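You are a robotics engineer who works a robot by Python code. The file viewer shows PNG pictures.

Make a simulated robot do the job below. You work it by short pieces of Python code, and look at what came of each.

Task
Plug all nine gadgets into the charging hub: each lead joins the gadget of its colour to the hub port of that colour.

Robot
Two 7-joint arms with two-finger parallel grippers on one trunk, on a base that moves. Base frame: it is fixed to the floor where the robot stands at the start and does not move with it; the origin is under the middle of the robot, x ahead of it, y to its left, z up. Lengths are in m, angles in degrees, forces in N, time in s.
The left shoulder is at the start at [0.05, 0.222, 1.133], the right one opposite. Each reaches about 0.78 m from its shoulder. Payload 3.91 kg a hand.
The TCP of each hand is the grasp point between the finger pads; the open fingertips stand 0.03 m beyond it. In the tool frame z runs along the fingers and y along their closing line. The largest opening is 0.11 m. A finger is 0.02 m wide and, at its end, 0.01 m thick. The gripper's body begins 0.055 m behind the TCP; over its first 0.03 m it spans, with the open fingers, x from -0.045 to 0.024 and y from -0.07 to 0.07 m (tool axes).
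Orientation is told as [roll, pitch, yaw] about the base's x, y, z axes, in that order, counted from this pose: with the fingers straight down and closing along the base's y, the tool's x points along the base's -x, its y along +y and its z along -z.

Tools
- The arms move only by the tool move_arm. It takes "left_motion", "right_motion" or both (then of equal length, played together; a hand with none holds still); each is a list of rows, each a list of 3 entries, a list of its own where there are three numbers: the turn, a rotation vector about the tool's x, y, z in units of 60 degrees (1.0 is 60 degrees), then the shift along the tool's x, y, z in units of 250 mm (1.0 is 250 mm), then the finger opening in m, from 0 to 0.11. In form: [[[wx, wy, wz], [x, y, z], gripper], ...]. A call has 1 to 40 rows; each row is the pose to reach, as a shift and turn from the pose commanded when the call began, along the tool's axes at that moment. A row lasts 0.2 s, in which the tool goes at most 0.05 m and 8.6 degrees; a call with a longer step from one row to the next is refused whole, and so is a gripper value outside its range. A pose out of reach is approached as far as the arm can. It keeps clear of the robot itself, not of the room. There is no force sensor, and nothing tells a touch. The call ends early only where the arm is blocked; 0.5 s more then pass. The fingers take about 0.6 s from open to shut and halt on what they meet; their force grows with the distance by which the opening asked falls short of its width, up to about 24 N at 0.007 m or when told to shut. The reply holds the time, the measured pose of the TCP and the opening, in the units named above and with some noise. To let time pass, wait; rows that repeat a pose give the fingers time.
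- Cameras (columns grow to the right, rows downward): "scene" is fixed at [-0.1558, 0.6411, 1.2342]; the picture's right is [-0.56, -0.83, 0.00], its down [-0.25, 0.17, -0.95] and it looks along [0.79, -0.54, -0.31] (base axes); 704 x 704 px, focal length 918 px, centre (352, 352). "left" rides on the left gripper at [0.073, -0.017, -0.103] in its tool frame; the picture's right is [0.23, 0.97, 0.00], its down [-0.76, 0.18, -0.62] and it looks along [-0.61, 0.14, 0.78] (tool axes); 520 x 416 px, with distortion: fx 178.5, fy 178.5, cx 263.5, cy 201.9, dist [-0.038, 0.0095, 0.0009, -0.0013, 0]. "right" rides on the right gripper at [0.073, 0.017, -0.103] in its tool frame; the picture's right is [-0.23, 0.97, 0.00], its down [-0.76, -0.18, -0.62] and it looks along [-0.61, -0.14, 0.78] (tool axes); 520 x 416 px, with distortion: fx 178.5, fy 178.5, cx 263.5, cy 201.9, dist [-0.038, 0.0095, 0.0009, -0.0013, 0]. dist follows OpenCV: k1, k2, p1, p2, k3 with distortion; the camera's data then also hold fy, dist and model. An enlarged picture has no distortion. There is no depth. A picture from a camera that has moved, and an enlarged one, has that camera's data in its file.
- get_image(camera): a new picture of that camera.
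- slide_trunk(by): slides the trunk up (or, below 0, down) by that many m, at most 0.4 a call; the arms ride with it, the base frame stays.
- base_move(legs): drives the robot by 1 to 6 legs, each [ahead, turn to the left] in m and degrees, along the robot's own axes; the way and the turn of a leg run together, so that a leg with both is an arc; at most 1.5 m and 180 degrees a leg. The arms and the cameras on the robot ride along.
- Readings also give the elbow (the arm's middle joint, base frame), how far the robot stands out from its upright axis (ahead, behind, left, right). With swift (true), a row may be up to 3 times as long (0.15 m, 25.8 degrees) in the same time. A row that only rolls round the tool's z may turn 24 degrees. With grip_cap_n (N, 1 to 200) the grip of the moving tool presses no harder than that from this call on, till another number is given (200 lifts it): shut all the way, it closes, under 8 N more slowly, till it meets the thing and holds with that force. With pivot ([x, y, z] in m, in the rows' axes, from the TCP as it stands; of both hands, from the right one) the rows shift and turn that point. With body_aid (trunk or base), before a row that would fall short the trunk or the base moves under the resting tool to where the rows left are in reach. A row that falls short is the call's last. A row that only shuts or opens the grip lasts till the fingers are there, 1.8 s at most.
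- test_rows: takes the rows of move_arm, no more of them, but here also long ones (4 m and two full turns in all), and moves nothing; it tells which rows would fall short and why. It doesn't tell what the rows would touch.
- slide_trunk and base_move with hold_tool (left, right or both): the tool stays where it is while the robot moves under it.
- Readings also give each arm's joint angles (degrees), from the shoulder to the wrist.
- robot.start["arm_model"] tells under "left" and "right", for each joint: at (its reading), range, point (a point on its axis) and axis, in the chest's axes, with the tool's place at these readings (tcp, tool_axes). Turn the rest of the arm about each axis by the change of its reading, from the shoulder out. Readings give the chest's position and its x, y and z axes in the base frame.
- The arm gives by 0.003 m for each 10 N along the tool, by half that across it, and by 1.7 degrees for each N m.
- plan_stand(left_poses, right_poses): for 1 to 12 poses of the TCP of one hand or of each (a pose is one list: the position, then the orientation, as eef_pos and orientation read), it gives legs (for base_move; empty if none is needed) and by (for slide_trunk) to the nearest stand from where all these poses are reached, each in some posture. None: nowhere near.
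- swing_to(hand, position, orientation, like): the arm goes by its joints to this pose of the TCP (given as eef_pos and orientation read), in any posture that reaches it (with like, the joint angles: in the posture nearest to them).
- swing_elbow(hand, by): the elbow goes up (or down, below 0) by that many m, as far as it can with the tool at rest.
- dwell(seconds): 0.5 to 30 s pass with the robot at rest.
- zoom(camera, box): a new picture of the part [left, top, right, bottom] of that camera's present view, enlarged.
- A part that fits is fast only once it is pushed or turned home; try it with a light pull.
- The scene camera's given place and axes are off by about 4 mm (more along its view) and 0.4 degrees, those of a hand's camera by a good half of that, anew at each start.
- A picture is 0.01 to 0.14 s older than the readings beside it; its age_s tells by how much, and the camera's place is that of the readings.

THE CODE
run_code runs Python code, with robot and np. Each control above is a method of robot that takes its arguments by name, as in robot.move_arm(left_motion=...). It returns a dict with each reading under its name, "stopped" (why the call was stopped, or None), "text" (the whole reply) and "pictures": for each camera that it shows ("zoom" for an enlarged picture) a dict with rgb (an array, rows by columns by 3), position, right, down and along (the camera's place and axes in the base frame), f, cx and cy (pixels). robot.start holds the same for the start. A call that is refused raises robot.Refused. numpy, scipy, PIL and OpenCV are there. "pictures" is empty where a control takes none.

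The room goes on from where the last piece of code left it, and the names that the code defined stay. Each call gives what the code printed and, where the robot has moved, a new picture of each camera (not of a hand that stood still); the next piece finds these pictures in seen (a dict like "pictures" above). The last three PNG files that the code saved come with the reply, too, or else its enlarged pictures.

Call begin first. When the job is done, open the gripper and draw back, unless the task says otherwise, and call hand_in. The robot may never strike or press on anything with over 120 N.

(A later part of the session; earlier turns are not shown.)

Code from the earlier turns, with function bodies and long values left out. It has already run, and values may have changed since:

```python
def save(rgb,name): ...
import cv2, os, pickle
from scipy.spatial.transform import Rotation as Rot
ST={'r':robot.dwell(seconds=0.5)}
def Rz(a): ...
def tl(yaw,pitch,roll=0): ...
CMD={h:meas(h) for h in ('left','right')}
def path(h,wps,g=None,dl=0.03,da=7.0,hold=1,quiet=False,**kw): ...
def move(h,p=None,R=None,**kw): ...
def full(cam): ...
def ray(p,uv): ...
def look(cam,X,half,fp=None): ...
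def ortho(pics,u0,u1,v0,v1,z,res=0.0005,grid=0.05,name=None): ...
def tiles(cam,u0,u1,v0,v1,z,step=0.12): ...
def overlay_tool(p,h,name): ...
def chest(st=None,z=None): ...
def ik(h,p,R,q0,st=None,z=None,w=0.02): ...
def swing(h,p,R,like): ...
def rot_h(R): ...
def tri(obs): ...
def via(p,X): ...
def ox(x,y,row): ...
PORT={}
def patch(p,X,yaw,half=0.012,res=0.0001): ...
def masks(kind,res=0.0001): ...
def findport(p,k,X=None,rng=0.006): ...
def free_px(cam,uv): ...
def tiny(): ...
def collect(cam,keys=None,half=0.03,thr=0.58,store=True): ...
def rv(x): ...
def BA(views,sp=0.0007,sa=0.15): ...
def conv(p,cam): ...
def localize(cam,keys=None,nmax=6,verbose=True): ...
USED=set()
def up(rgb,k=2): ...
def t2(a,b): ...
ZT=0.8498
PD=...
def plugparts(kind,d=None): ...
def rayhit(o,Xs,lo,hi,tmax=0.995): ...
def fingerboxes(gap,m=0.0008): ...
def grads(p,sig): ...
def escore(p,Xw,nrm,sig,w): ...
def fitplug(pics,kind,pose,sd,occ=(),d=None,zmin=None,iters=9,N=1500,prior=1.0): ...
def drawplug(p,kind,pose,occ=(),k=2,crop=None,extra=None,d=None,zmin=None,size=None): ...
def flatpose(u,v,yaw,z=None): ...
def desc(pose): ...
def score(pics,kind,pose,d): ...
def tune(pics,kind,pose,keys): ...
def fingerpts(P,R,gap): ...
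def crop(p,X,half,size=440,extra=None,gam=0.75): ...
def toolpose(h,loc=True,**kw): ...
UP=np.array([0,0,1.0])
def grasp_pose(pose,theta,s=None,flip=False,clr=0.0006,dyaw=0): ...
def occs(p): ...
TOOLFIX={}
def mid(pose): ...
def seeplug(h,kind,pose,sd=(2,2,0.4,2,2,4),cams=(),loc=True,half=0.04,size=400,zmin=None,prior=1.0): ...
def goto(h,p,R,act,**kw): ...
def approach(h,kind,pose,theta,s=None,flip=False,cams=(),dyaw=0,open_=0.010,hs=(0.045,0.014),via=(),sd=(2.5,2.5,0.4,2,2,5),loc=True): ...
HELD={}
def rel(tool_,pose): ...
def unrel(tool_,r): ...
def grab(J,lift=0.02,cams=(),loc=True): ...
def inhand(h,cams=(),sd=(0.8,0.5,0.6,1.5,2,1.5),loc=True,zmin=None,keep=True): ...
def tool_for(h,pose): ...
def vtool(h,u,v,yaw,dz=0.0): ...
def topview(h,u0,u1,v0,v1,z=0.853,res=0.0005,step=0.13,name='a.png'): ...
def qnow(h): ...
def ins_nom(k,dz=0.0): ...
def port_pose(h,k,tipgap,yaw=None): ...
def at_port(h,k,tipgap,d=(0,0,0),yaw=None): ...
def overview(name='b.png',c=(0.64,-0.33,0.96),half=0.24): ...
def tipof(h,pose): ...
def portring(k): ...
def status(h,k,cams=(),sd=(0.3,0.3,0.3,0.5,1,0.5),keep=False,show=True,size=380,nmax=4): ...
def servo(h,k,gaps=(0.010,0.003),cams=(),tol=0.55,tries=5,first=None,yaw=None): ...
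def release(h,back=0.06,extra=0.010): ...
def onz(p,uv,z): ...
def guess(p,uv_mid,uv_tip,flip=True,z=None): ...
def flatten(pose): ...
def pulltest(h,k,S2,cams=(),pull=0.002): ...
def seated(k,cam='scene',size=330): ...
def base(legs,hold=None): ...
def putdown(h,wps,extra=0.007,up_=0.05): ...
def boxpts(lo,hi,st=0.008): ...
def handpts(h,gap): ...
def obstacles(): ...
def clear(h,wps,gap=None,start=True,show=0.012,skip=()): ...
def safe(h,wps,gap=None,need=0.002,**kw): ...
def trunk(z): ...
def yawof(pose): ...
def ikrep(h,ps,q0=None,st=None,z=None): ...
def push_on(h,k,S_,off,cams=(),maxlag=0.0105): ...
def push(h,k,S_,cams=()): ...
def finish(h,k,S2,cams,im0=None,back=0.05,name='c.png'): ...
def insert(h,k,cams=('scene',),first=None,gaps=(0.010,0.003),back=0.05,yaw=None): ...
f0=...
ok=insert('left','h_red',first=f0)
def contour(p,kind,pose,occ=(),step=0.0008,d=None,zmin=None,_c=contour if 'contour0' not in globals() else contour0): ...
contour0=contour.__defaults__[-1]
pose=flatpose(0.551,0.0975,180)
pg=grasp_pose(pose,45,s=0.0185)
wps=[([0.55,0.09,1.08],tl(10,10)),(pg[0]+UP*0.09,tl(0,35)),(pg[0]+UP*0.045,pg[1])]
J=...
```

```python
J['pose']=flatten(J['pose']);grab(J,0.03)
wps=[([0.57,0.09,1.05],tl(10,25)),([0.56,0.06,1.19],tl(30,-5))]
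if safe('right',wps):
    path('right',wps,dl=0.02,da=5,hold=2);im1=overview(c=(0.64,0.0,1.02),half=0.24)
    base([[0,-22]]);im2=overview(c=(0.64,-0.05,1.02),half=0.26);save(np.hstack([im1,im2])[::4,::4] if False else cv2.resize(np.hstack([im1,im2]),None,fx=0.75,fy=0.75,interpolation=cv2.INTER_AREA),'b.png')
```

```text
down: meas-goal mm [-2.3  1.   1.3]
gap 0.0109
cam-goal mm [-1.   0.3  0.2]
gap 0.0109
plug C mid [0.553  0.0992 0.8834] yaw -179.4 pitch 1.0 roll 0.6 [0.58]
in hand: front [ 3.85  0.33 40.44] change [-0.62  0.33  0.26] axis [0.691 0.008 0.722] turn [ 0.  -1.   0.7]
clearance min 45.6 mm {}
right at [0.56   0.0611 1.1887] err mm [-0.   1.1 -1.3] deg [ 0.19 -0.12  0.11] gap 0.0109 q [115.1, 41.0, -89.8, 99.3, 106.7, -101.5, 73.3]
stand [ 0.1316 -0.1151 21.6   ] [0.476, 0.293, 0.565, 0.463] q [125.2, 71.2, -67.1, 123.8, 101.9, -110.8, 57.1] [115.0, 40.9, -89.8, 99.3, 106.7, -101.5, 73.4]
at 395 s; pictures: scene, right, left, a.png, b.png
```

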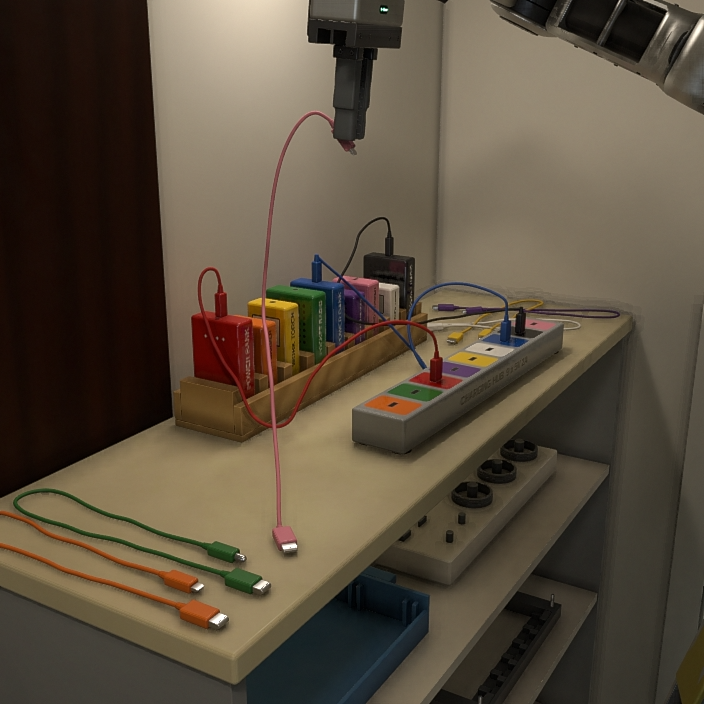

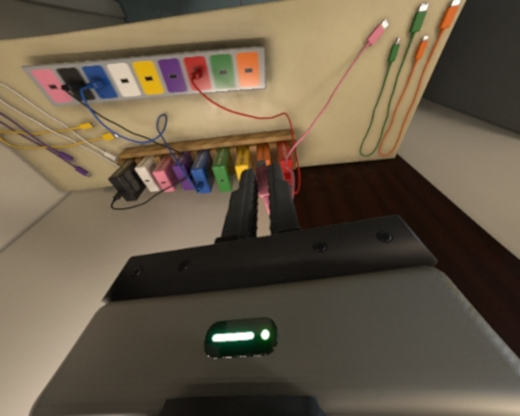

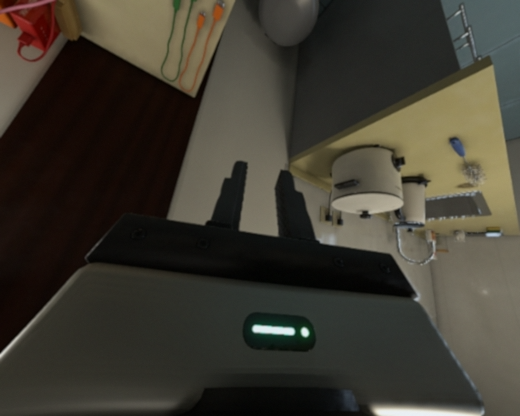

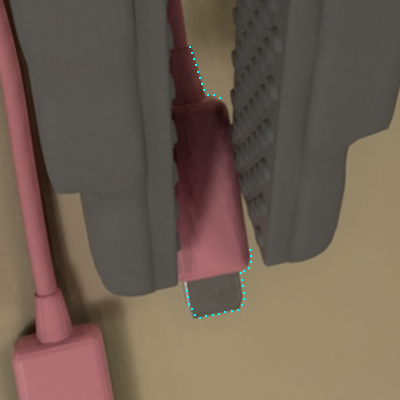

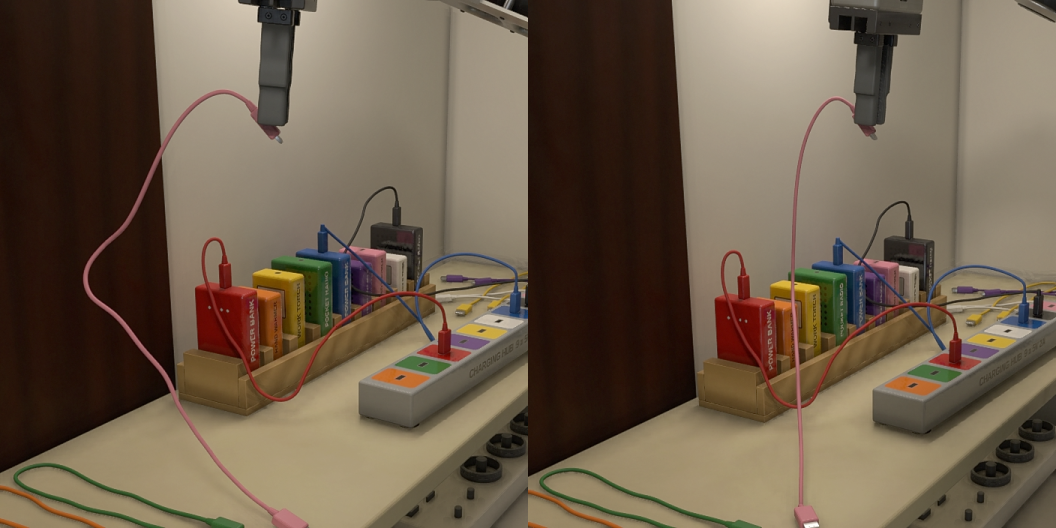

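```python
wps=[([0.60,-0.12,1.14],tl(15,-25))]
if safe('right',wps):
    path('right',wps,dl=0.015,da=5,hold=1,quiet=True);base([[0,-17]])
    wps=[([0.64,-0.37,1.12],tl(0,-42)),at_port('right','g_pink',0.075,(-0.05,-0.02,0))]
    if safe('right',wps): path('right',wps,dl=0.012,da=5,hold=3)
localize('right');p=look('right',PORT['g_pink']+UP*0.02,0.085);ps=look('scene',PORT['g_pink']+UP*0.03,0.1)
save(np.hstack([cv2.resize(p['rgb'][::-1,::-1],(748,600)),cv2.resize(ps['rgb'],(600,600))]),'a.png')
```

```text
clearance min 154.4 mm {}
stand [ 0.1314 -0.1147  4.7   ] [0.46, 0.293, 0.565, 0.495] q [125.2, 71.3, -67.0, 123.8, 102.0, -110.8, 57.1] [111.3, 49.4, -92.6, 119.8, 84.3, -89.0, 76.7]
clearance min 85.2 mm {}
right at [ 0.6571 -0.3652  1.0715] err mm [0.7 0.6 0.4] deg [-0.08  0.35 -0.44] gap 0.0109 q [99.1, 68.3, -99.8, 118.6, 54.2, -64.0, 63.4]
loc right [0.1 0.3 0.6] [ 0.03 -0.02  0.01] {'g_pink': 0.07, 'g_white': 0.04, 'g_green': 0.03, 'g_yellow': 0.01, 'g_orange': 0.01}
at 403 s; pictures: scene, right, left, a.png
```

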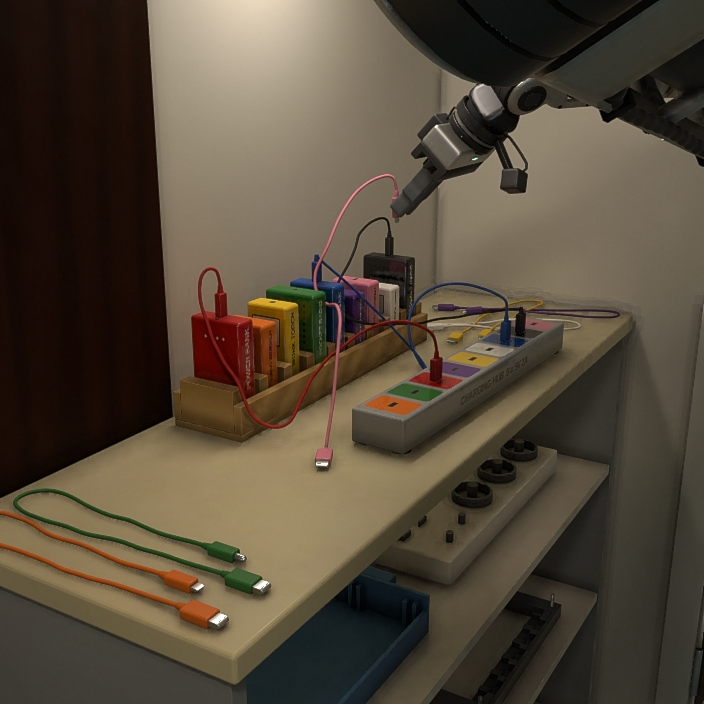

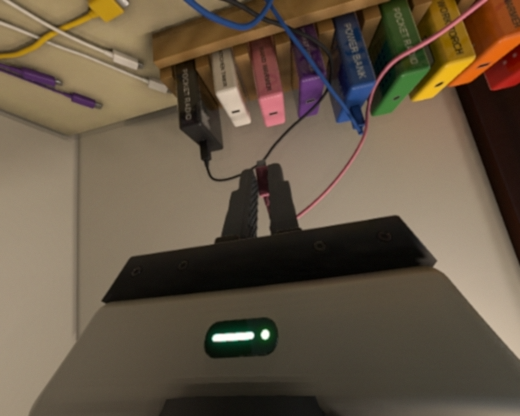

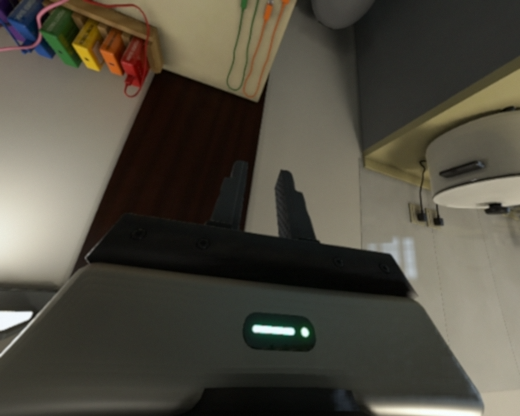

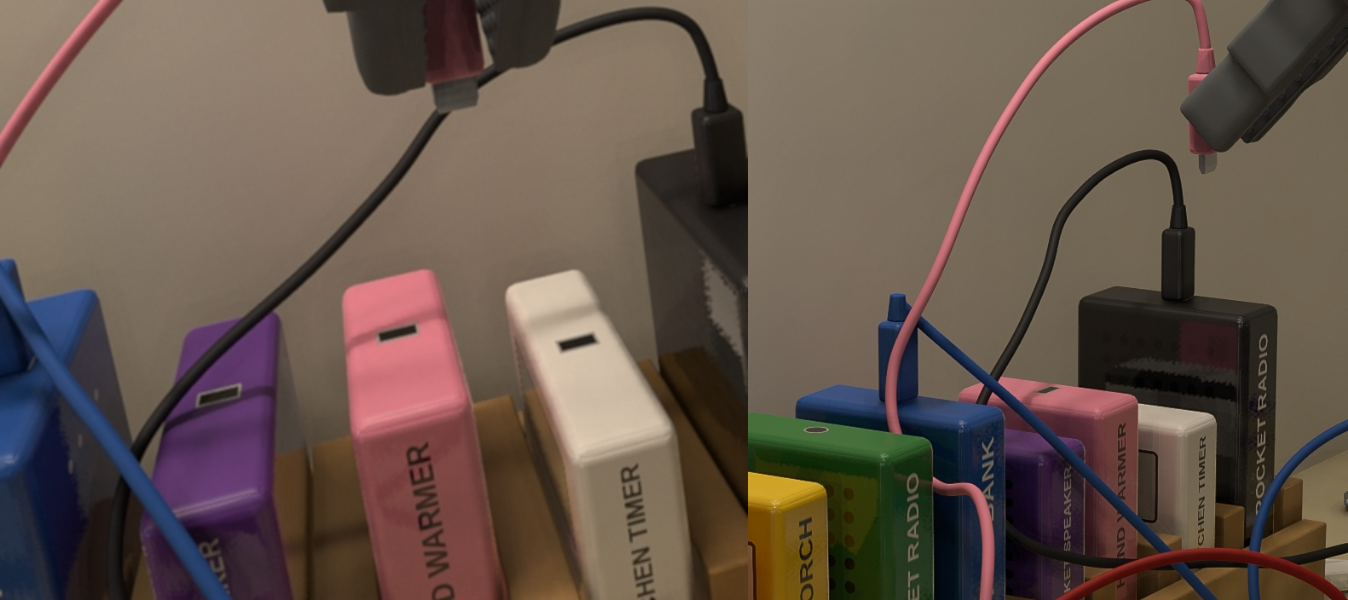

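```python
wps=[at_port('right','g_pink',0.028,(-0.035,0,0)),at_port('right','g_pink',0.02,(-0.004,0,0))]
if safe('right',wps):
    path('right',wps,dl=0.01,da=5,hold=3)
    f0=inhand('right',('scene',),sd=(1.0,0.4,1.0,1.5,2.5,1.5));im=ST['im']
    ok=insert('right','g_pink',first=f0);print(ok)
    if ok:
        wps=[(CMD['right'][0]+[-0.05,0,0.05],tl(0,-40)),([0.56,-0.28,1.14],tl(0,-10))]
        if safe('right',wps): path('right',wps,quiet=True)
```

```text
clearance min 29.9 mm {}
right at [ 0.7044 -0.345   1.0159] err mm [ 2.   0.8 -0.2] deg [ 0.21  0.05 -0.06] gap 0.0109 q [91.1, 58.9, -102.0, 106.9, 46.5, -56.4, 67.9]
plug C mid [ 0.7281 -0.3448  0.9972] yaw 176.4 pitch 88.3 roll -4.7 [0.42, 0.55]
in hand: front [ 4.25  0.45 39.62] change [ 0.4   0.12 -0.83] axis [0.712 0.006 0.702] turn [-0.3  1.7 -0.4]
tip-port [-1.08  0.51  9.88] front [-1.05  0.51 16.58] rot [-0.   0.2  0.3] fit moved [-0.2  0.  -0.1] [0.53, 0.55]
tip-port [-0.32 -0.74  2.48] front [-0.27 -0.75  9.18] rot [0.1 0.4 0.4] fit moved [-0.3  0.   0. ] [0.47, 0.58]
tip-port [ 0.52 -0.11  3.63] front [ 0.55 -0.12 10.33] rot [0.1 0.2 0.3] fit moved [-0.1  0.   0. ] [0.47, 0.56]
tip-port [ 0.63  0.08 -1.54] front [0.66 0.08 5.16] rot [-0.1  0.3  0.3] fit moved [-0.1 -0.  -0. ] [0.54, 0.57]
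  lag 2.9 front 5.16
tip-port [ 0.38  0.07 -3.05] front [0.42 0.05 3.65] rot [0.2 0.4 0.4] fit moved [-0.1 -0.  -0.1] [0.55, 0.5]
  lag 5.7 front 3.65
tip-port [ 0.74  0.03 -6.95] front [ 0.68  0.04 -0.25] rot [-0.1 -0.5  0.3] fit moved [-0.4 -0.1 -0.3] [0.53, 0.55]
  lag 5.0 front -0.25
tip-port [ 0.5   0.06 -7.3 ] front [ 0.49  0.04 -0.6 ] rot [ 0.1 -0.1  0.5] fit moved [-0.4 -0.  -0.3] [0.54, 0.57]
  lag 6.7 front -0.60
tip-port [ 0.53 -2.02 -7.23] front [ 0.55 -2.01 -0.53] rot [-0.1  0.1  0.4] fit moved [-0.5 -0.1 -0.2] [0.45, 0.52]
pull: plug rose 0.08, lag -2.1
True
clearance min 41.1 mm {}
at 422 s; pictures: scene, right, c.png
```

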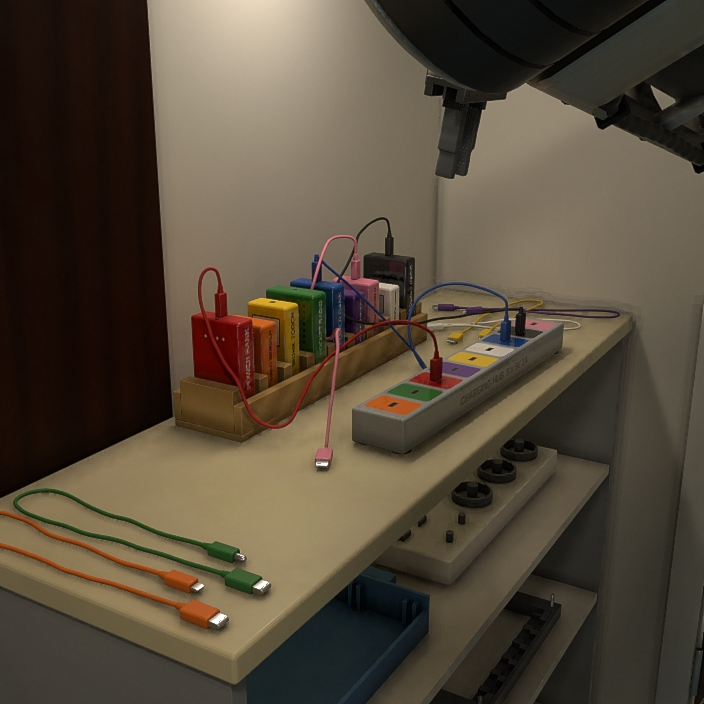

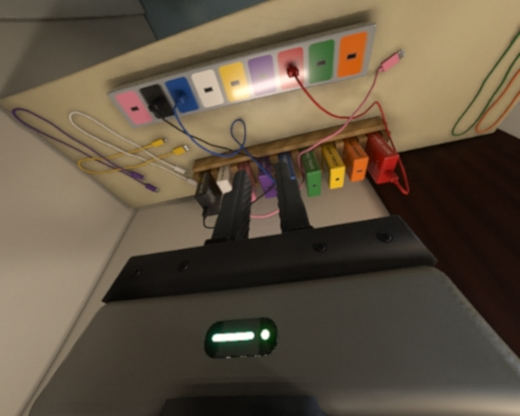

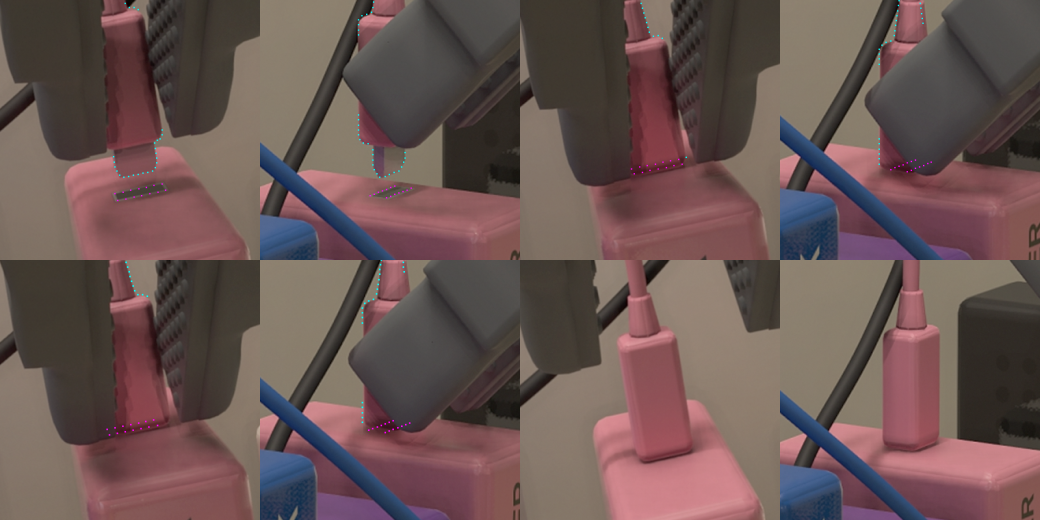

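```python
SC=full('scene');m=onz(SC,(323,457),ZT+0.006);t=onz(SC,(322,468),ZT+0.004);g=flatpose(m[0],m[1],np.degrees(np.arctan2(t[1]-m[1],t[0]-m[0])));print(desc(g))
move('right',[0.56,-0.10,1.10],tl(-30,10),g=0.06,quiet=True)
pose,act=seeplug('right','A',g,(3,3,0.4,2,2,6),cams=('scene',));save(ST['im'],'b.png')
pose=flatten(pose);dy=-8;pg=grasp_pose(pose,45,s=0.019,dyaw=dy);print(ik('right',*pg,qnow('right')))
wps=[(pg[0]+[-0.01,0.01,0.14],tl(yawof(pose)-180+dy,35)),(pg[0]+UP*0.06,pg[1])]
J=None
if safe('right',wps+[pg],0.03):
    J=approach('right','A',pose,45,s=0.019,dyaw=dy,via=wps[:1],hs=(0.06,0.04,0.022),open_=0.014,sd=(3,3,0.4,2,2,6))
```

```text
mid [ 0.583  -0.0431  0.8538] yaw 120.9 pitch 0.0 roll 0.0
plug A mid [ 0.5842 -0.0469  0.854 ] yaw 117.5 pitch -0.6 roll -1.2 [0.42, 0.53]
(array([ 68.,  23., -92.,  72., 119., -53., 105.]), 0.0, array([ 0.467, -0.41 ,  1.098]))
clearance min 0.2 mm {('finger', 'hub'): (0.2, 0.97), ('body', 'hub'): (4.7, 0.97)}
at 424 s; pictures: scene, right, b.png
```

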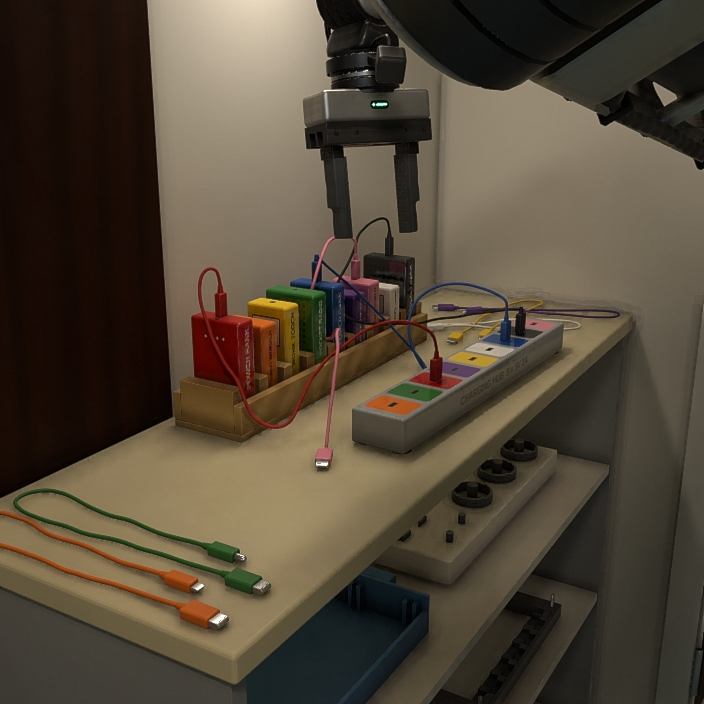

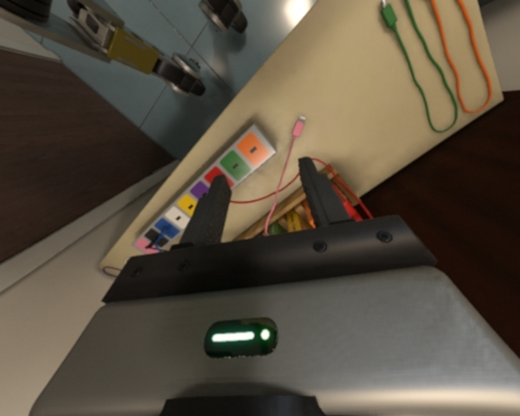

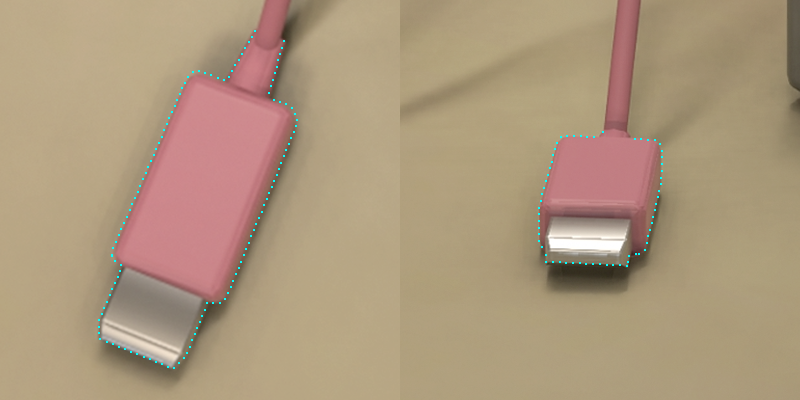

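```python
for th in (45,40):
    for dy in (-4,0,4,8):
        pg=grasp_pose(pose,th,s=0.0185,dyaw=dy);print(th,dy,end=' ');clear('right',[(pg[0]+UP*0.05,pg[1]),pg],0.027,start=False)
tiny()
```

```text
45 -4 clearance min 0.2 mm {('finger', 'hub'): (0.2, 0.88), ('body', 'hub'): (10.2, 0.88), ('wrist', 'green'): (5.7, 0.88)}
45 0 clearance min 0.2 mm {('finger', 'hub'): (0.2, 0.88), ('body', 'hub'): (10.8, 0.88), ('wrist', 'yellow'): (9.8, 0.88), ('wrist', 'green'): (4.8, 0.88)}
45 4 clearance min 0.2 mm {('finger', 'hub'): (0.2, 0.88), ('body', 'orange'): (9.7, 0.5), ('body', 'hub'): (10.8, 0.88), ('wrist', 'yellow'): (4.4, 0.88), ('wrist', 'green'): (1.8, 0.88)}
45 8 clearance min -2.1 mm {('finger', 'hub'): (0.2, 0.88), ('body', 'red'): (10.4, 0.62), ('body', 'orange'): (5.6, 0.5), ('body', 'hub'): (10.8, 0.88), ('flange', 'yellow'): (8.5, 0.88), ('wrist', 'yellow'): (-2.1, 0.88), ('wrist', 'green'): (-1.8, 0.88)}
40 -4 clearance min 4.0 mm {('finger', 'hub'): (4.0, 0.88), ('body', 'hub'): (11.4, 0.88)}
40 0 clearance min 3.7 mm {('finger', 'hub'): (3.7, 0.88)}
40 4 clearance min 3.5 mm {('finger', 'hub'): (3.5, 0.88)}
40 8 clearance min 3.2 mm {('finger', 'hub'): (3.2, 0.88), ('body', 'red'): (10.4, 0.25), ('body', 'orange'): (10.5, 0.75), ('wrist', 'yellow'): (11.3, 0.88)}
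at 424 s; pictures: t.png
```

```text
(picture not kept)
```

```python
pg=grasp_pose(pose,38,s=0.0195)
wps=[(pg[0]+[-0.01,0.01,0.14],tl(yawof(pose)-180,30)),(pg[0]+UP*0.06,pg[1])]
J=None
if safe('right',wps+[pg],0.028):
    J=approach('right','A',pose,38,s=0.0195,via=wps[:1],hs=(0.06,0.035,0.014),open_=0.012,sd=(3,3,0.4,2,2,6))
    if J: clear('right',[(J['p'],J['R'])])
```

```text
clearance min 4.2 mm {('finger', 'hub'): (4.2, 0.97)}
right at [ 0.5901 -0.0623  0.9373] err mm [-2.  -0.3 -2.9] deg [-0.05 -0.12 -0.06] gap 0.0277 q [76.2, 21.2, -91.3, 73.8, 115.4, -63.7, 109.3]
plug A mid [ 0.5843 -0.047   0.8536] yaw 117.6 pitch 0.9 roll 2.5 [0.6]
plug A mid [ 0.5852 -0.0475  0.8536] yaw 117.9 pitch 1.3 roll 3.5 [0.59]
plug A mid [ 0.5844 -0.0474  0.8538] yaw 118.2 pitch 1.1 roll 3.2 [0.36]
to go mm [ -0.2  -0.9 -13.2]
clearance min 3.6 mm {('finger', 'hub'): (3.6, 0.5)}
at 428 s; pictures: scene, right, a.png
```

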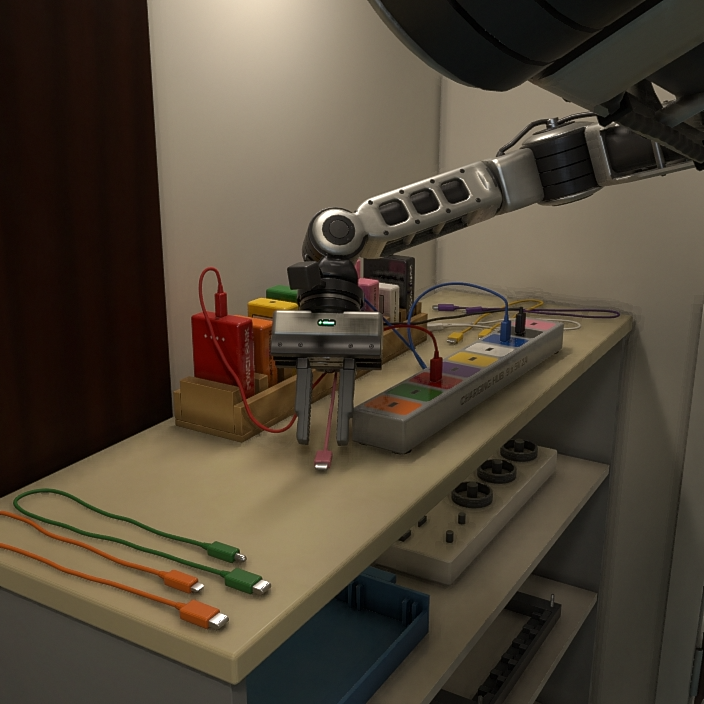

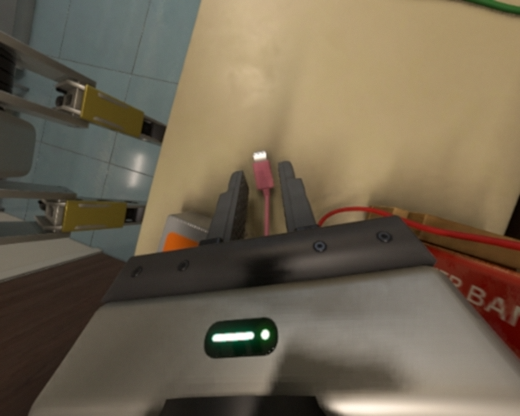

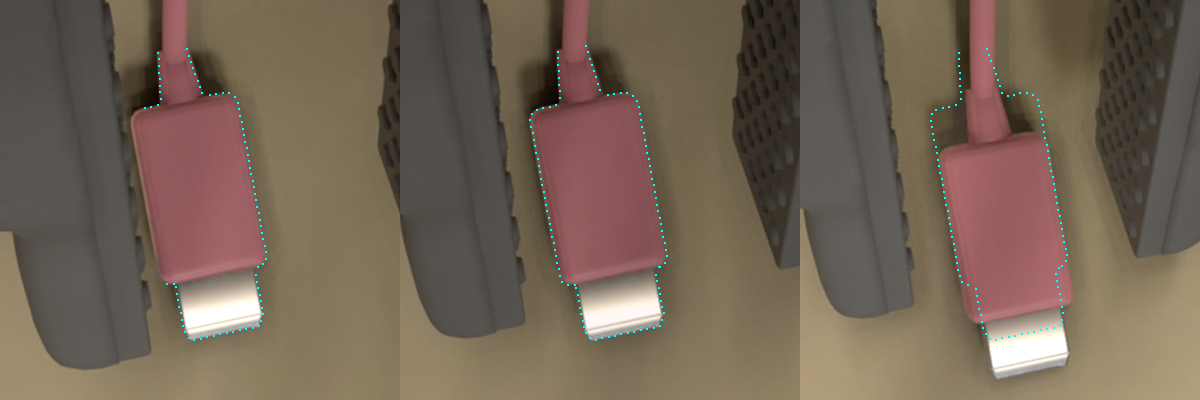

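```python
def seeflat(h,kind,pose,sd=(1.5,1.5,0.3,1,1,3),cams=(),loc=True):
    p1,act=seeplug(h,kind,flatten(pose),sd,cams,loc);s1=ST['sc']
    if s1<0.45:
        im=ST['im'];pics=ST['pics'];oc=occs(pics[0]);best=(s1,p1)
        for dx in(-0.006,0,0.006,0.012):
            g=flatten(pose);g=(g[0]+g[1][:,0]*dx,g[1]);p2,s=fitplug(pics,kind,g,(3,3,0.3,1,1,6),oc,N=1000)
            if np.mean(s)>best[0]: best=(np.mean(s),p2)
        p1=best[1];print('  retry',desc(p1),best[0]);ST['im']=np.hstack([drawplug(p,kind,p1,oc,crop=(mid(p1),0.03),size=400) for p in pics]);ST['sc']=best[0]
    return flatten(p1),act
def seeplug(h,kind,pose,sd=(2,2,0.4,2,2,4),cams=(),loc=True,half=0.04,size=400,zmin=None,prior=1.0):
    if loc: localize(h,nmax=3,verbose=False)
    pics=[look(c,mid(pose),half if c!='scene' else max(half,0.05)) for c in (h,)+tuple(cams)]
    TOOLFIX[(h,ST['r']['time_s'])]=pics[0]['tool'];oc=occs(pics[0])
    pose,s=fitplug(pics,kind,pose,sd,oc,zmin=zmin,prior=prior);ST['sc']=float(np.mean(s))
    ST['im']=np.hstack([drawplug(p,kind,pose,oc,crop=(mid(pose),0.03),size=size,zmin=zmin) for p in pics]);ST['pics']=pics
    print('plug',kind,desc(pose),s);return pose,pics[0]['tool']
def approach(h,kind,pose,theta,s=0.0192,flip=False,cams=(),dyaw=0,open_=0.010,hs=(0.045,0.014),via=(),sd=(2.5,2.5,0.3,1,1,5),loc=True,here=False):
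    g=PD[kind]['W']+open_;ims=[]
    if not here:
        p,R=grasp_pose(pose,theta,s,flip,dyaw=dyaw);path(h,list(via)+[(p+UP*hs[0],R)],g=g,hold=2);hs=hs[1:]
        if not ST['ok']: return None
    pose,act=seeflat(h,kind,pose,sd,cams,loc);ims=[ST['im']]
    for hh in hs:
        p,R=grasp_pose(pose,theta,s,flip,dyaw=dyaw);goto(h,p+UP*hh,R,act,dl=0.01,hold=2,quiet=True)
        if not ST['ok']: return None
        pose,act=seeflat(h,kind,pose,cams=cams,loc=loc);ims.append(ST['im'])
    p,R=grasp_pose(pose,theta,s,flip,dyaw=dyaw);print('to go mm',((p-act[0])*1000).round(1))
    ims=ims[-3:];save(cv2.resize(np.hstack(ims) if len(cams)==0 else np.vstack(ims),None,fx=0.8,fy=0.8,interpolation=cv2.INTER_AREA),'a.png')
    return dict(h=h,kind=kind,pose=pose,act=act,p=p,R=R)
J=approach('right','A',J['pose'],38,s=0.0195,hs=(0.007,0.002),open_=0.012,here=True)
```

```text
plug A mid [ 0.5815 -0.0424  0.8536] yaw 117.5 pitch 0.7 roll 1.0 [0.55]
plug A mid [ 0.5812 -0.0421  0.8536] yaw 117.4 pitch 0.5 roll 0.8 [0.58]
plug A mid [ 0.5804 -0.0389  0.8536] yaw 117.5 pitch 0.7 roll 0.9 [0.58]
to go mm [-1.7  2.5 -2.1]
at 430 s; pictures: scene, right, a.png
```

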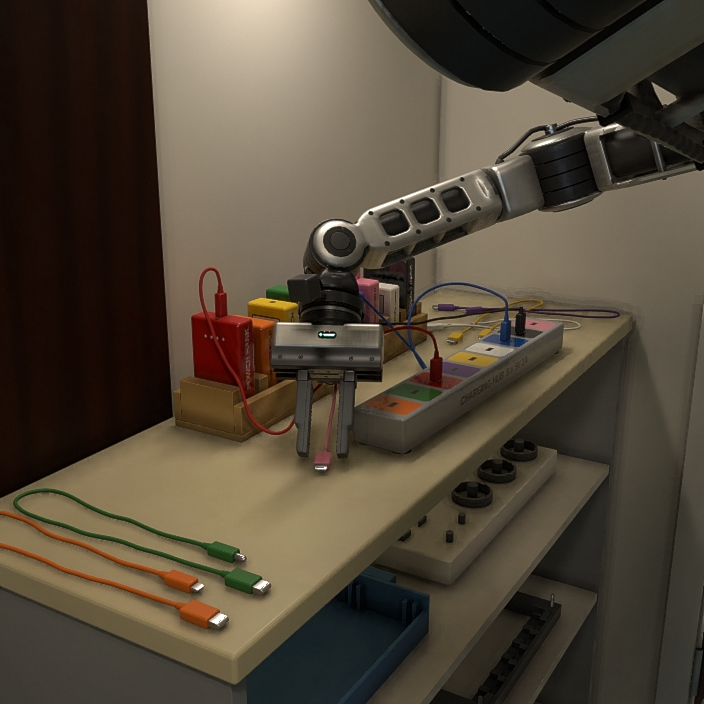

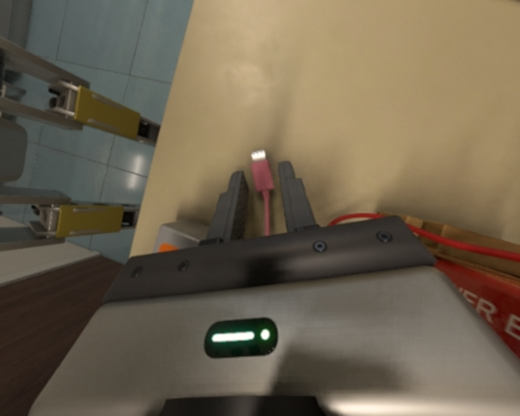

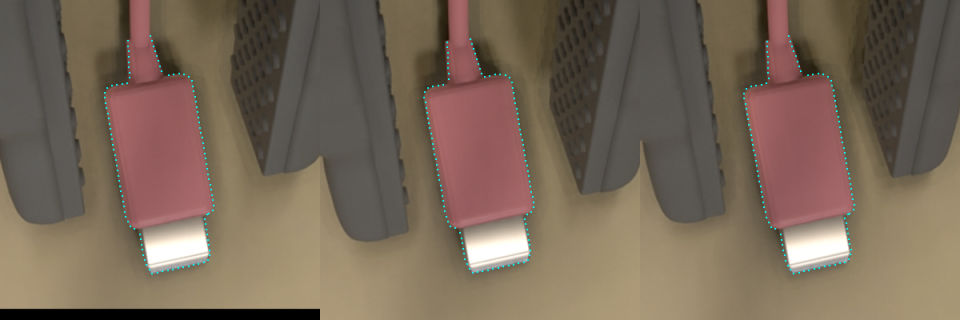

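```python
def grab(J,lift=0.02,cams=(),loc=True,tol=0.0015):
    h=J['h'];pose,act,p,R=J['pose'],J['act'],J['p'],J['R'];r0=rel((p,R),pose)
    for i in range(4):
        goto(h,p,R,act,dl=0.005,hold=2,quiet=True)
        if not ST['ok']: return False
        pose,act=seeflat(h,J['kind'],pose,loc=loc);R=pose[1]@r0[1].T;p=pose[0]-R@r0[0];e=p-act[0];ea=e@pose[1][:,0]
        print('  at grasp: along %.1f side %.1f z %.1f'%(ea*1000,e@pose[1][:,1]*1000,e[2]*1000))
        if abs(ea)<tol and e[2]>-0.0015 and abs(e@pose[1][:,1])<0.003: break
        if i>=1: p=p+pose[1][:,0]*ea*0.5
    im0=ST['im'];move(h,g=0.0,hold=4,quiet=True)
    r=rel(act,pose);r[0][1]=0.0004
    a=r[1][:,0].copy();a[1]=0;a/=np.linalg.norm(a);y=np.array([0,np.sign(r[1][1,1]),0.]);r=(r[0],np.array([a,y,np.cross(a,y)]).T)
    HELD[h]=dict(kind=J['kind'],rel=r)
    move(h,CMD[h][0]+UP*lift,dl=0.008,hold=1,quiet=True);gap=ST['r'][h+'_finger_gap'];print('gap',gap)
    # depth along the camera ray is known from the shelf, so keep it tight
    inhand(h,cams,sd=(1.2,0.4,0.25,1.0,1.0,1.0),loc=loc);r=HELD[h]['rel'];print('finger corner behind front: %.1f mm'%(1000*min((r[0]-np.array([sx*0.01,0,0.03]))@r[1][:,0] for sx in(-1,1))))
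    save(cv2.resize(np.hstack([im0,ST['im']]),None,fx=0.8,fy=0.8,interpolation=cv2.INTER_AREA),'a.png')
    return abs(gap-(PD[J['kind']]['W']-0.001))<0.0012
ok=grab(J,0.04);print(ok)
if ok:
    wps=[([0.57,-0.06,1.02],tl(-50,30)),([0.56,-0.14,1.13],tl(-25,5))]
    if safe('right',wps): path('right',wps,dl=0.015,da=5,hold=2)
overview(c=(0.64,-0.25,1.0),half=0.24);
```

```text
plug A mid [ 0.5798 -0.0387  0.8535] yaw 117.4 pitch 0.7 roll 0.9 [0.58]
  at grasp: along -0.4 side 0.0 z 0.5
gap 0.0149
plug A mid [ 0.5847 -0.0396  0.894 ] yaw 117.1 pitch 0.4 roll 0.5 [0.5]
in hand: front [ 7.4   0.49 38.9 ] change [-0.08  0.09  0.19] axis [0.783 0.008 0.622] turn [ 0.1 -0.5  0.7]
finger corner behind front: 3.5 mm
True
clearance min 24.2 mm {}
right at [ 0.5623 -0.1427  1.1299] err mm [ 2.3 -2.7 -0.1] deg [ 0.04  0.09 -0.1 ] gap 0.0149 q [106.2, 24.8, -90.5, 91.7, 110.0, -95.1, 97.9]
at 437 s; pictures: scene, right, a.png, b.png
```

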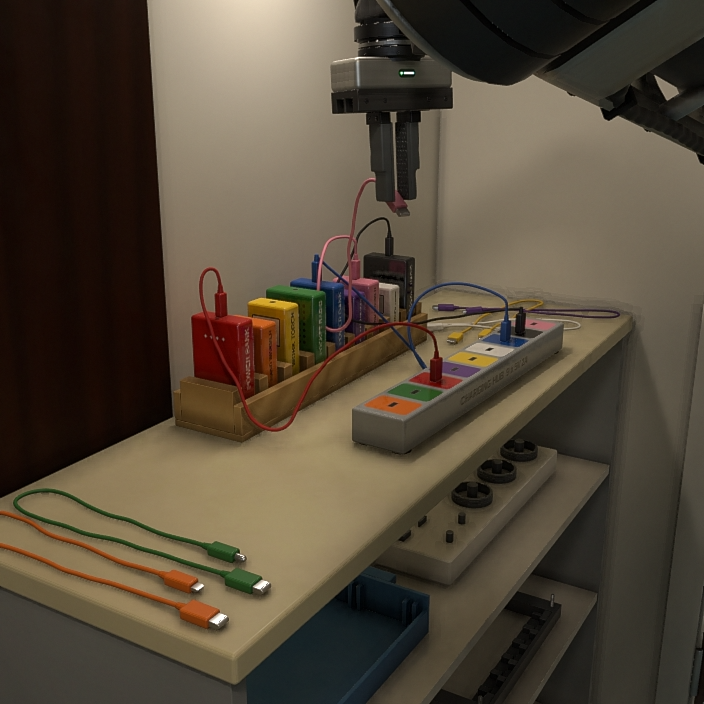

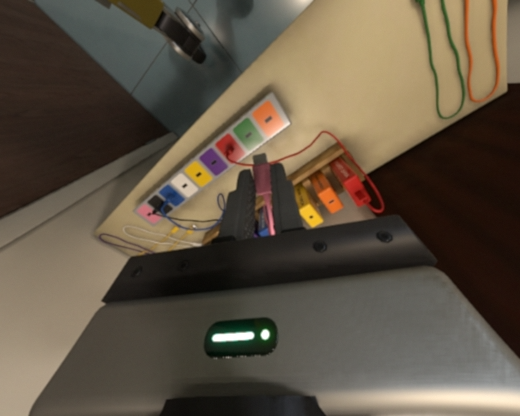

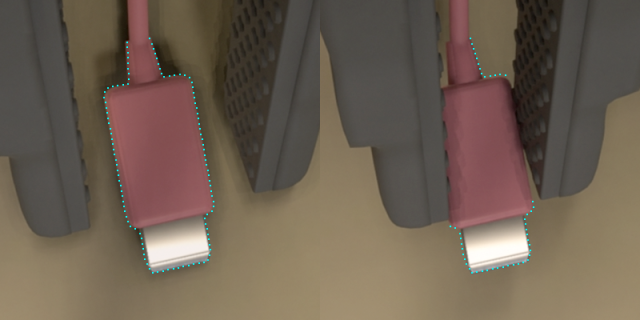

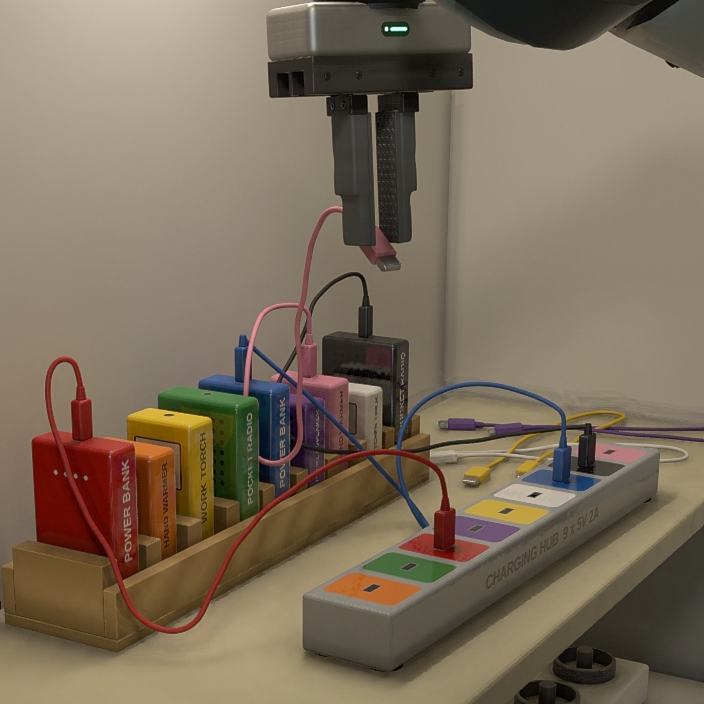

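```python
wps=[([0.52,-0.20,1.22],tl(-10,-10))]
if safe('right',wps):
    path('right',wps,dl=0.015,da=5,hold=1,quiet=True);im1=overview(c=(0.64,-0.3,1.02),half=0.22);base([[0,-10]])
    wps=[([0.52,-0.45,1.20],tl(0,-25)),([0.51,-0.52,1.08],tl(0,-45)),at_port('right','h_pink',0.03)]
    if safe('right',wps):
        path('right',wps,dl=0.015,da=5,hold=3);print(ST['r']['stands out'])
        f0=inhand('right',('scene',),sd=(1.0,0.4,1.0,1.5,2.5,1.5))
    im2=overview(c=(0.64,-0.38,0.98),half=0.2);save(cv2.resize(np.hstack([im1,im2]),None,fx=0.8,fy=0.8,interpolation=cv2.INTER_AREA),'b.png')
```

```text
clearance min 180.0 mm {}
stand [ 0.1258 -0.1145 -5.3   ] [0.423, 0.293, 0.565, 0.435] q [125.1, 71.4, -67.0, 124.0, 102.0, -110.8, 57.2] [119.8, 35.0, -85.6, 106.6, 110.0, -102.8, 88.4]
clearance min 29.4 mm {}
right at [ 0.5145 -0.4961  0.9571] err mm [-0.2 -0.6 -1.1] deg [-0.1   0.15  0.2 ] gap 0.0149 q [81.3, 90.4, -111.5, 129.3, 14.1, -37.0, 76.0]
[0.449, 0.293, 0.565, 0.582]
plug A mid [ 0.54   -0.4959  0.9397] yaw -167.0 pitch 89.1 roll 14.6 [0.49, 0.49]
in hand: front [ 7.45  0.41 39.17] change [ 0.05 -0.08  0.27] axis [0.791 0.006 0.611] turn [-0.   0.8 -0.2]
at 449 s; pictures: scene, right, left, a.png, b.png
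```

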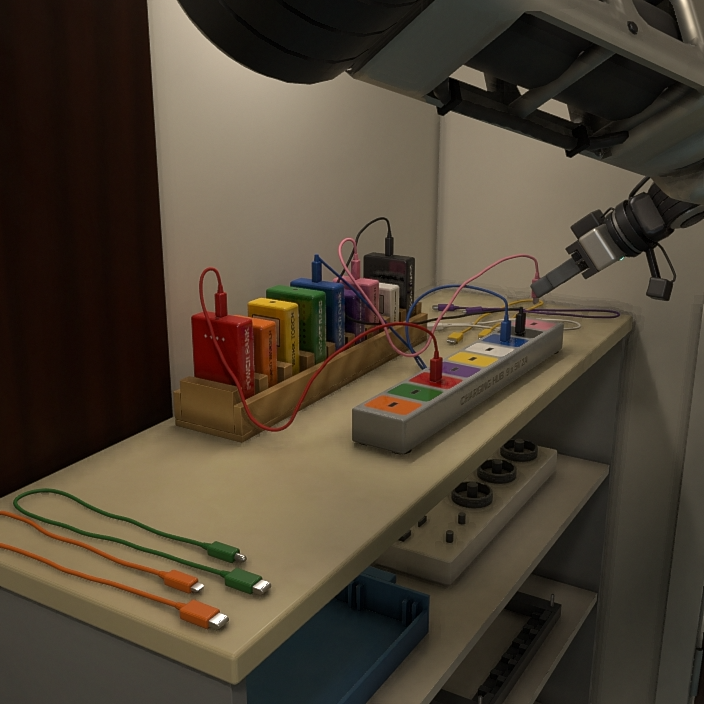

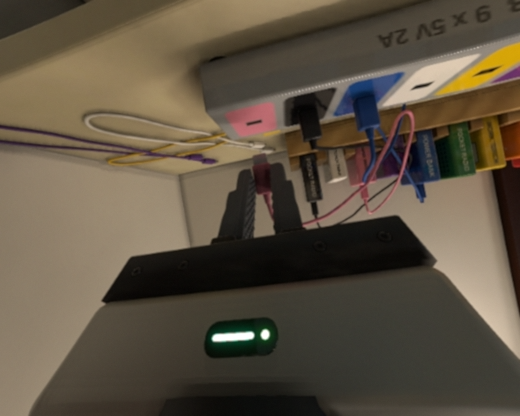

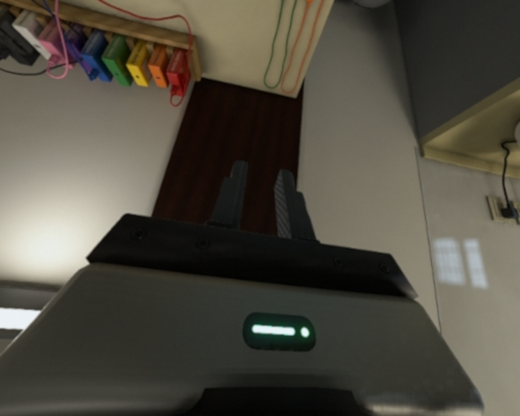

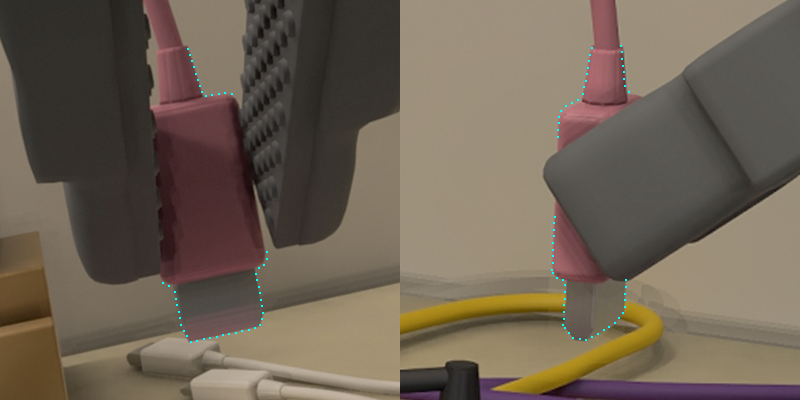

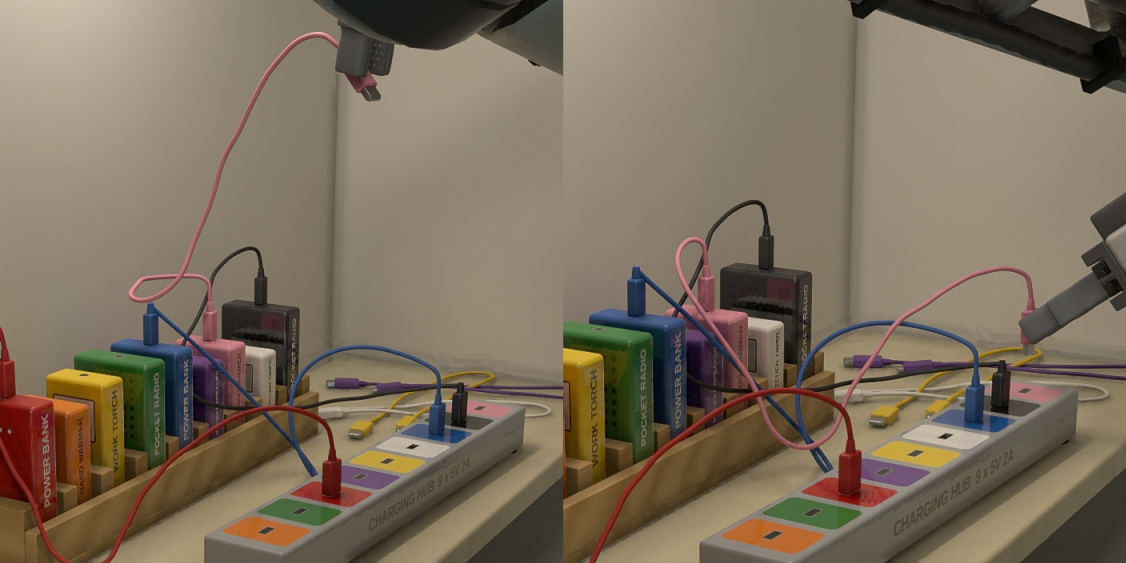

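```python
def status(h,k,cams=(),sd=(0.3,0.3,0.3,0.5,1,0.5),keep=False,show=True,size=380,nmax=4):
    H=HELD[h];obs=localize(h,nmax=nmax,verbose=False)
    for c in cams:
        if c!='scene': localize(c,nmax=3,verbose=False)
    tl_=full(h)['tool'];TOOLFIX[(h,ST['r']['time_s'])]=tl_;pose0=unrel(tl_,H['rel'])
    X=(mid(pose0)+PORT[k]+UP*0.004)/2
    pics=[look(c,X,0.04 if c!='scene' else 0.05) for c in (h,)+tuple(cams)];oc=occs(pics[0]);zm=PORT[k][2]+0.0007;use=pics;sd=list(sd)
    if len(obs)<2 and cams:
        # hand pose is only loosely known: let the other cameras place the plug, keep the hand's ray if it saw a port
        if len(obs)==0:
            use=pics[1:];sd[:3]=[0.9,0.4,0.4]
            if k in USED: pose0=(pose0[0]+np.r_[(PORT[k]-tipof(h,pose0))[:2],0],pose0[1])
        else: sd[:3]=[0.7,0.5,0.9]
    pose,s=fitplug(use,H['kind'],pose0,sd,oc,zmin=zm,N=800,iters=7)
    ch=(pose[0]-pose0[0])*1000
    if len(obs)<2 and cams:
        sh=pose[0]-unrel(tl_,H['rel'])[0];tl_=(tl_[0]+sh,tl_[1])
        if len(obs)==0: pics[0]['C']=pics[0]['C']+sh
    if keep: H['rel']=rel(tl_,pose)
    e=(tipof(h,pose)-PORT[k])*1000;ef=(pose[0]-PORT[k])*1000
    Rp=port_pose(h,k,0)[1];er=np.degrees(Rot.from_matrix(pose[1]@Rp.T).as_rotvec())
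    print('tip-port',e.round(2),'front z %.2f'%ef[2],'rot',er.round(1),'fit moved',ch.round(1),s,len(obs))
    ST['im']=np.hstack([drawplug(p,H['kind'],pose,oc,crop=(X,0.026),size=size,zmin=zm,extra=portring(k)) for p in pics]);ST['pics']=pics
    if show: save(ST['im'],'a.png')
    return pose,tl_
ok=insert('right','h_pink',first=f0);print(ok)
if ok:
    wps=[(CMD['right'][0]+[0,-0.01,0.04],tl(0,-35)),([0.53,-0.53,1.12],tl(0,-15))]
    if safe('right',wps): path('right',wps,g=0.11,quiet=True)
    localize('right');topview('right',0.47,0.81,-0.77,-0.25,name='b.png')
```

```text
tip-port [-0.61  0.68 10.97] front z 19.97 rot [ 0.3  0.  -0.2] fit moved [-0.   0.1 -0. ] [0.53, 0.5] 3
tip-port [0.32 0.1  1.98] front z 10.98 rot [ 0.4  0.1 -0.1] fit moved [-0.3  0.1  0.1] [0.57, 0.54] 3
tip-port [-0.05  0.29 -2.35] front z 6.65 rot [ 0.2 -0.  -0.3] fit moved [-0.3  0.   0.1] [0.55, 0.54] 1
  lag 2.2 front 6.65
tip-port [ 0.01  0.09 -4.04] front z 4.96 rot [ 0.3 -0.6 -0.1] fit moved [ 0.   0.1 -1.2] [0.51] 0
  lag 4.8 front 4.96
tip-port [ 0.13  0.02 -8.94] front z 0.06 rot [ 0.2 -0.6 -0.2] fit moved [0.1 0.  0.7] [0.48] 0
  lag 4.4 front 0.06
tip-port [ 0.18  0.07 -9.47] front z -0.47 rot [ 0.1 -0.8 -0.2] fit moved [0.2 0.1 0.2] [0.49] 0
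  lag 6.8 front -0.47
tip-port [ 0.1   0.07 -9.35] front z -0.35 rot [ 0.2  0.5 -0.3] fit moved [ 0.1  0.1 -0. ] [0.48] 0
pull: plug rose 0.12, lag -1.8
True
clearance min 37.2 mm {}
loc right [0.3 0.1 0.5] [ 0.07 -0.01 -0.11] {'h_white': 0.06, 'h_yellow': 0.05, 'h_purple': 0.06}
at 465 s; pictures: scene, right, c.png, b.png
```

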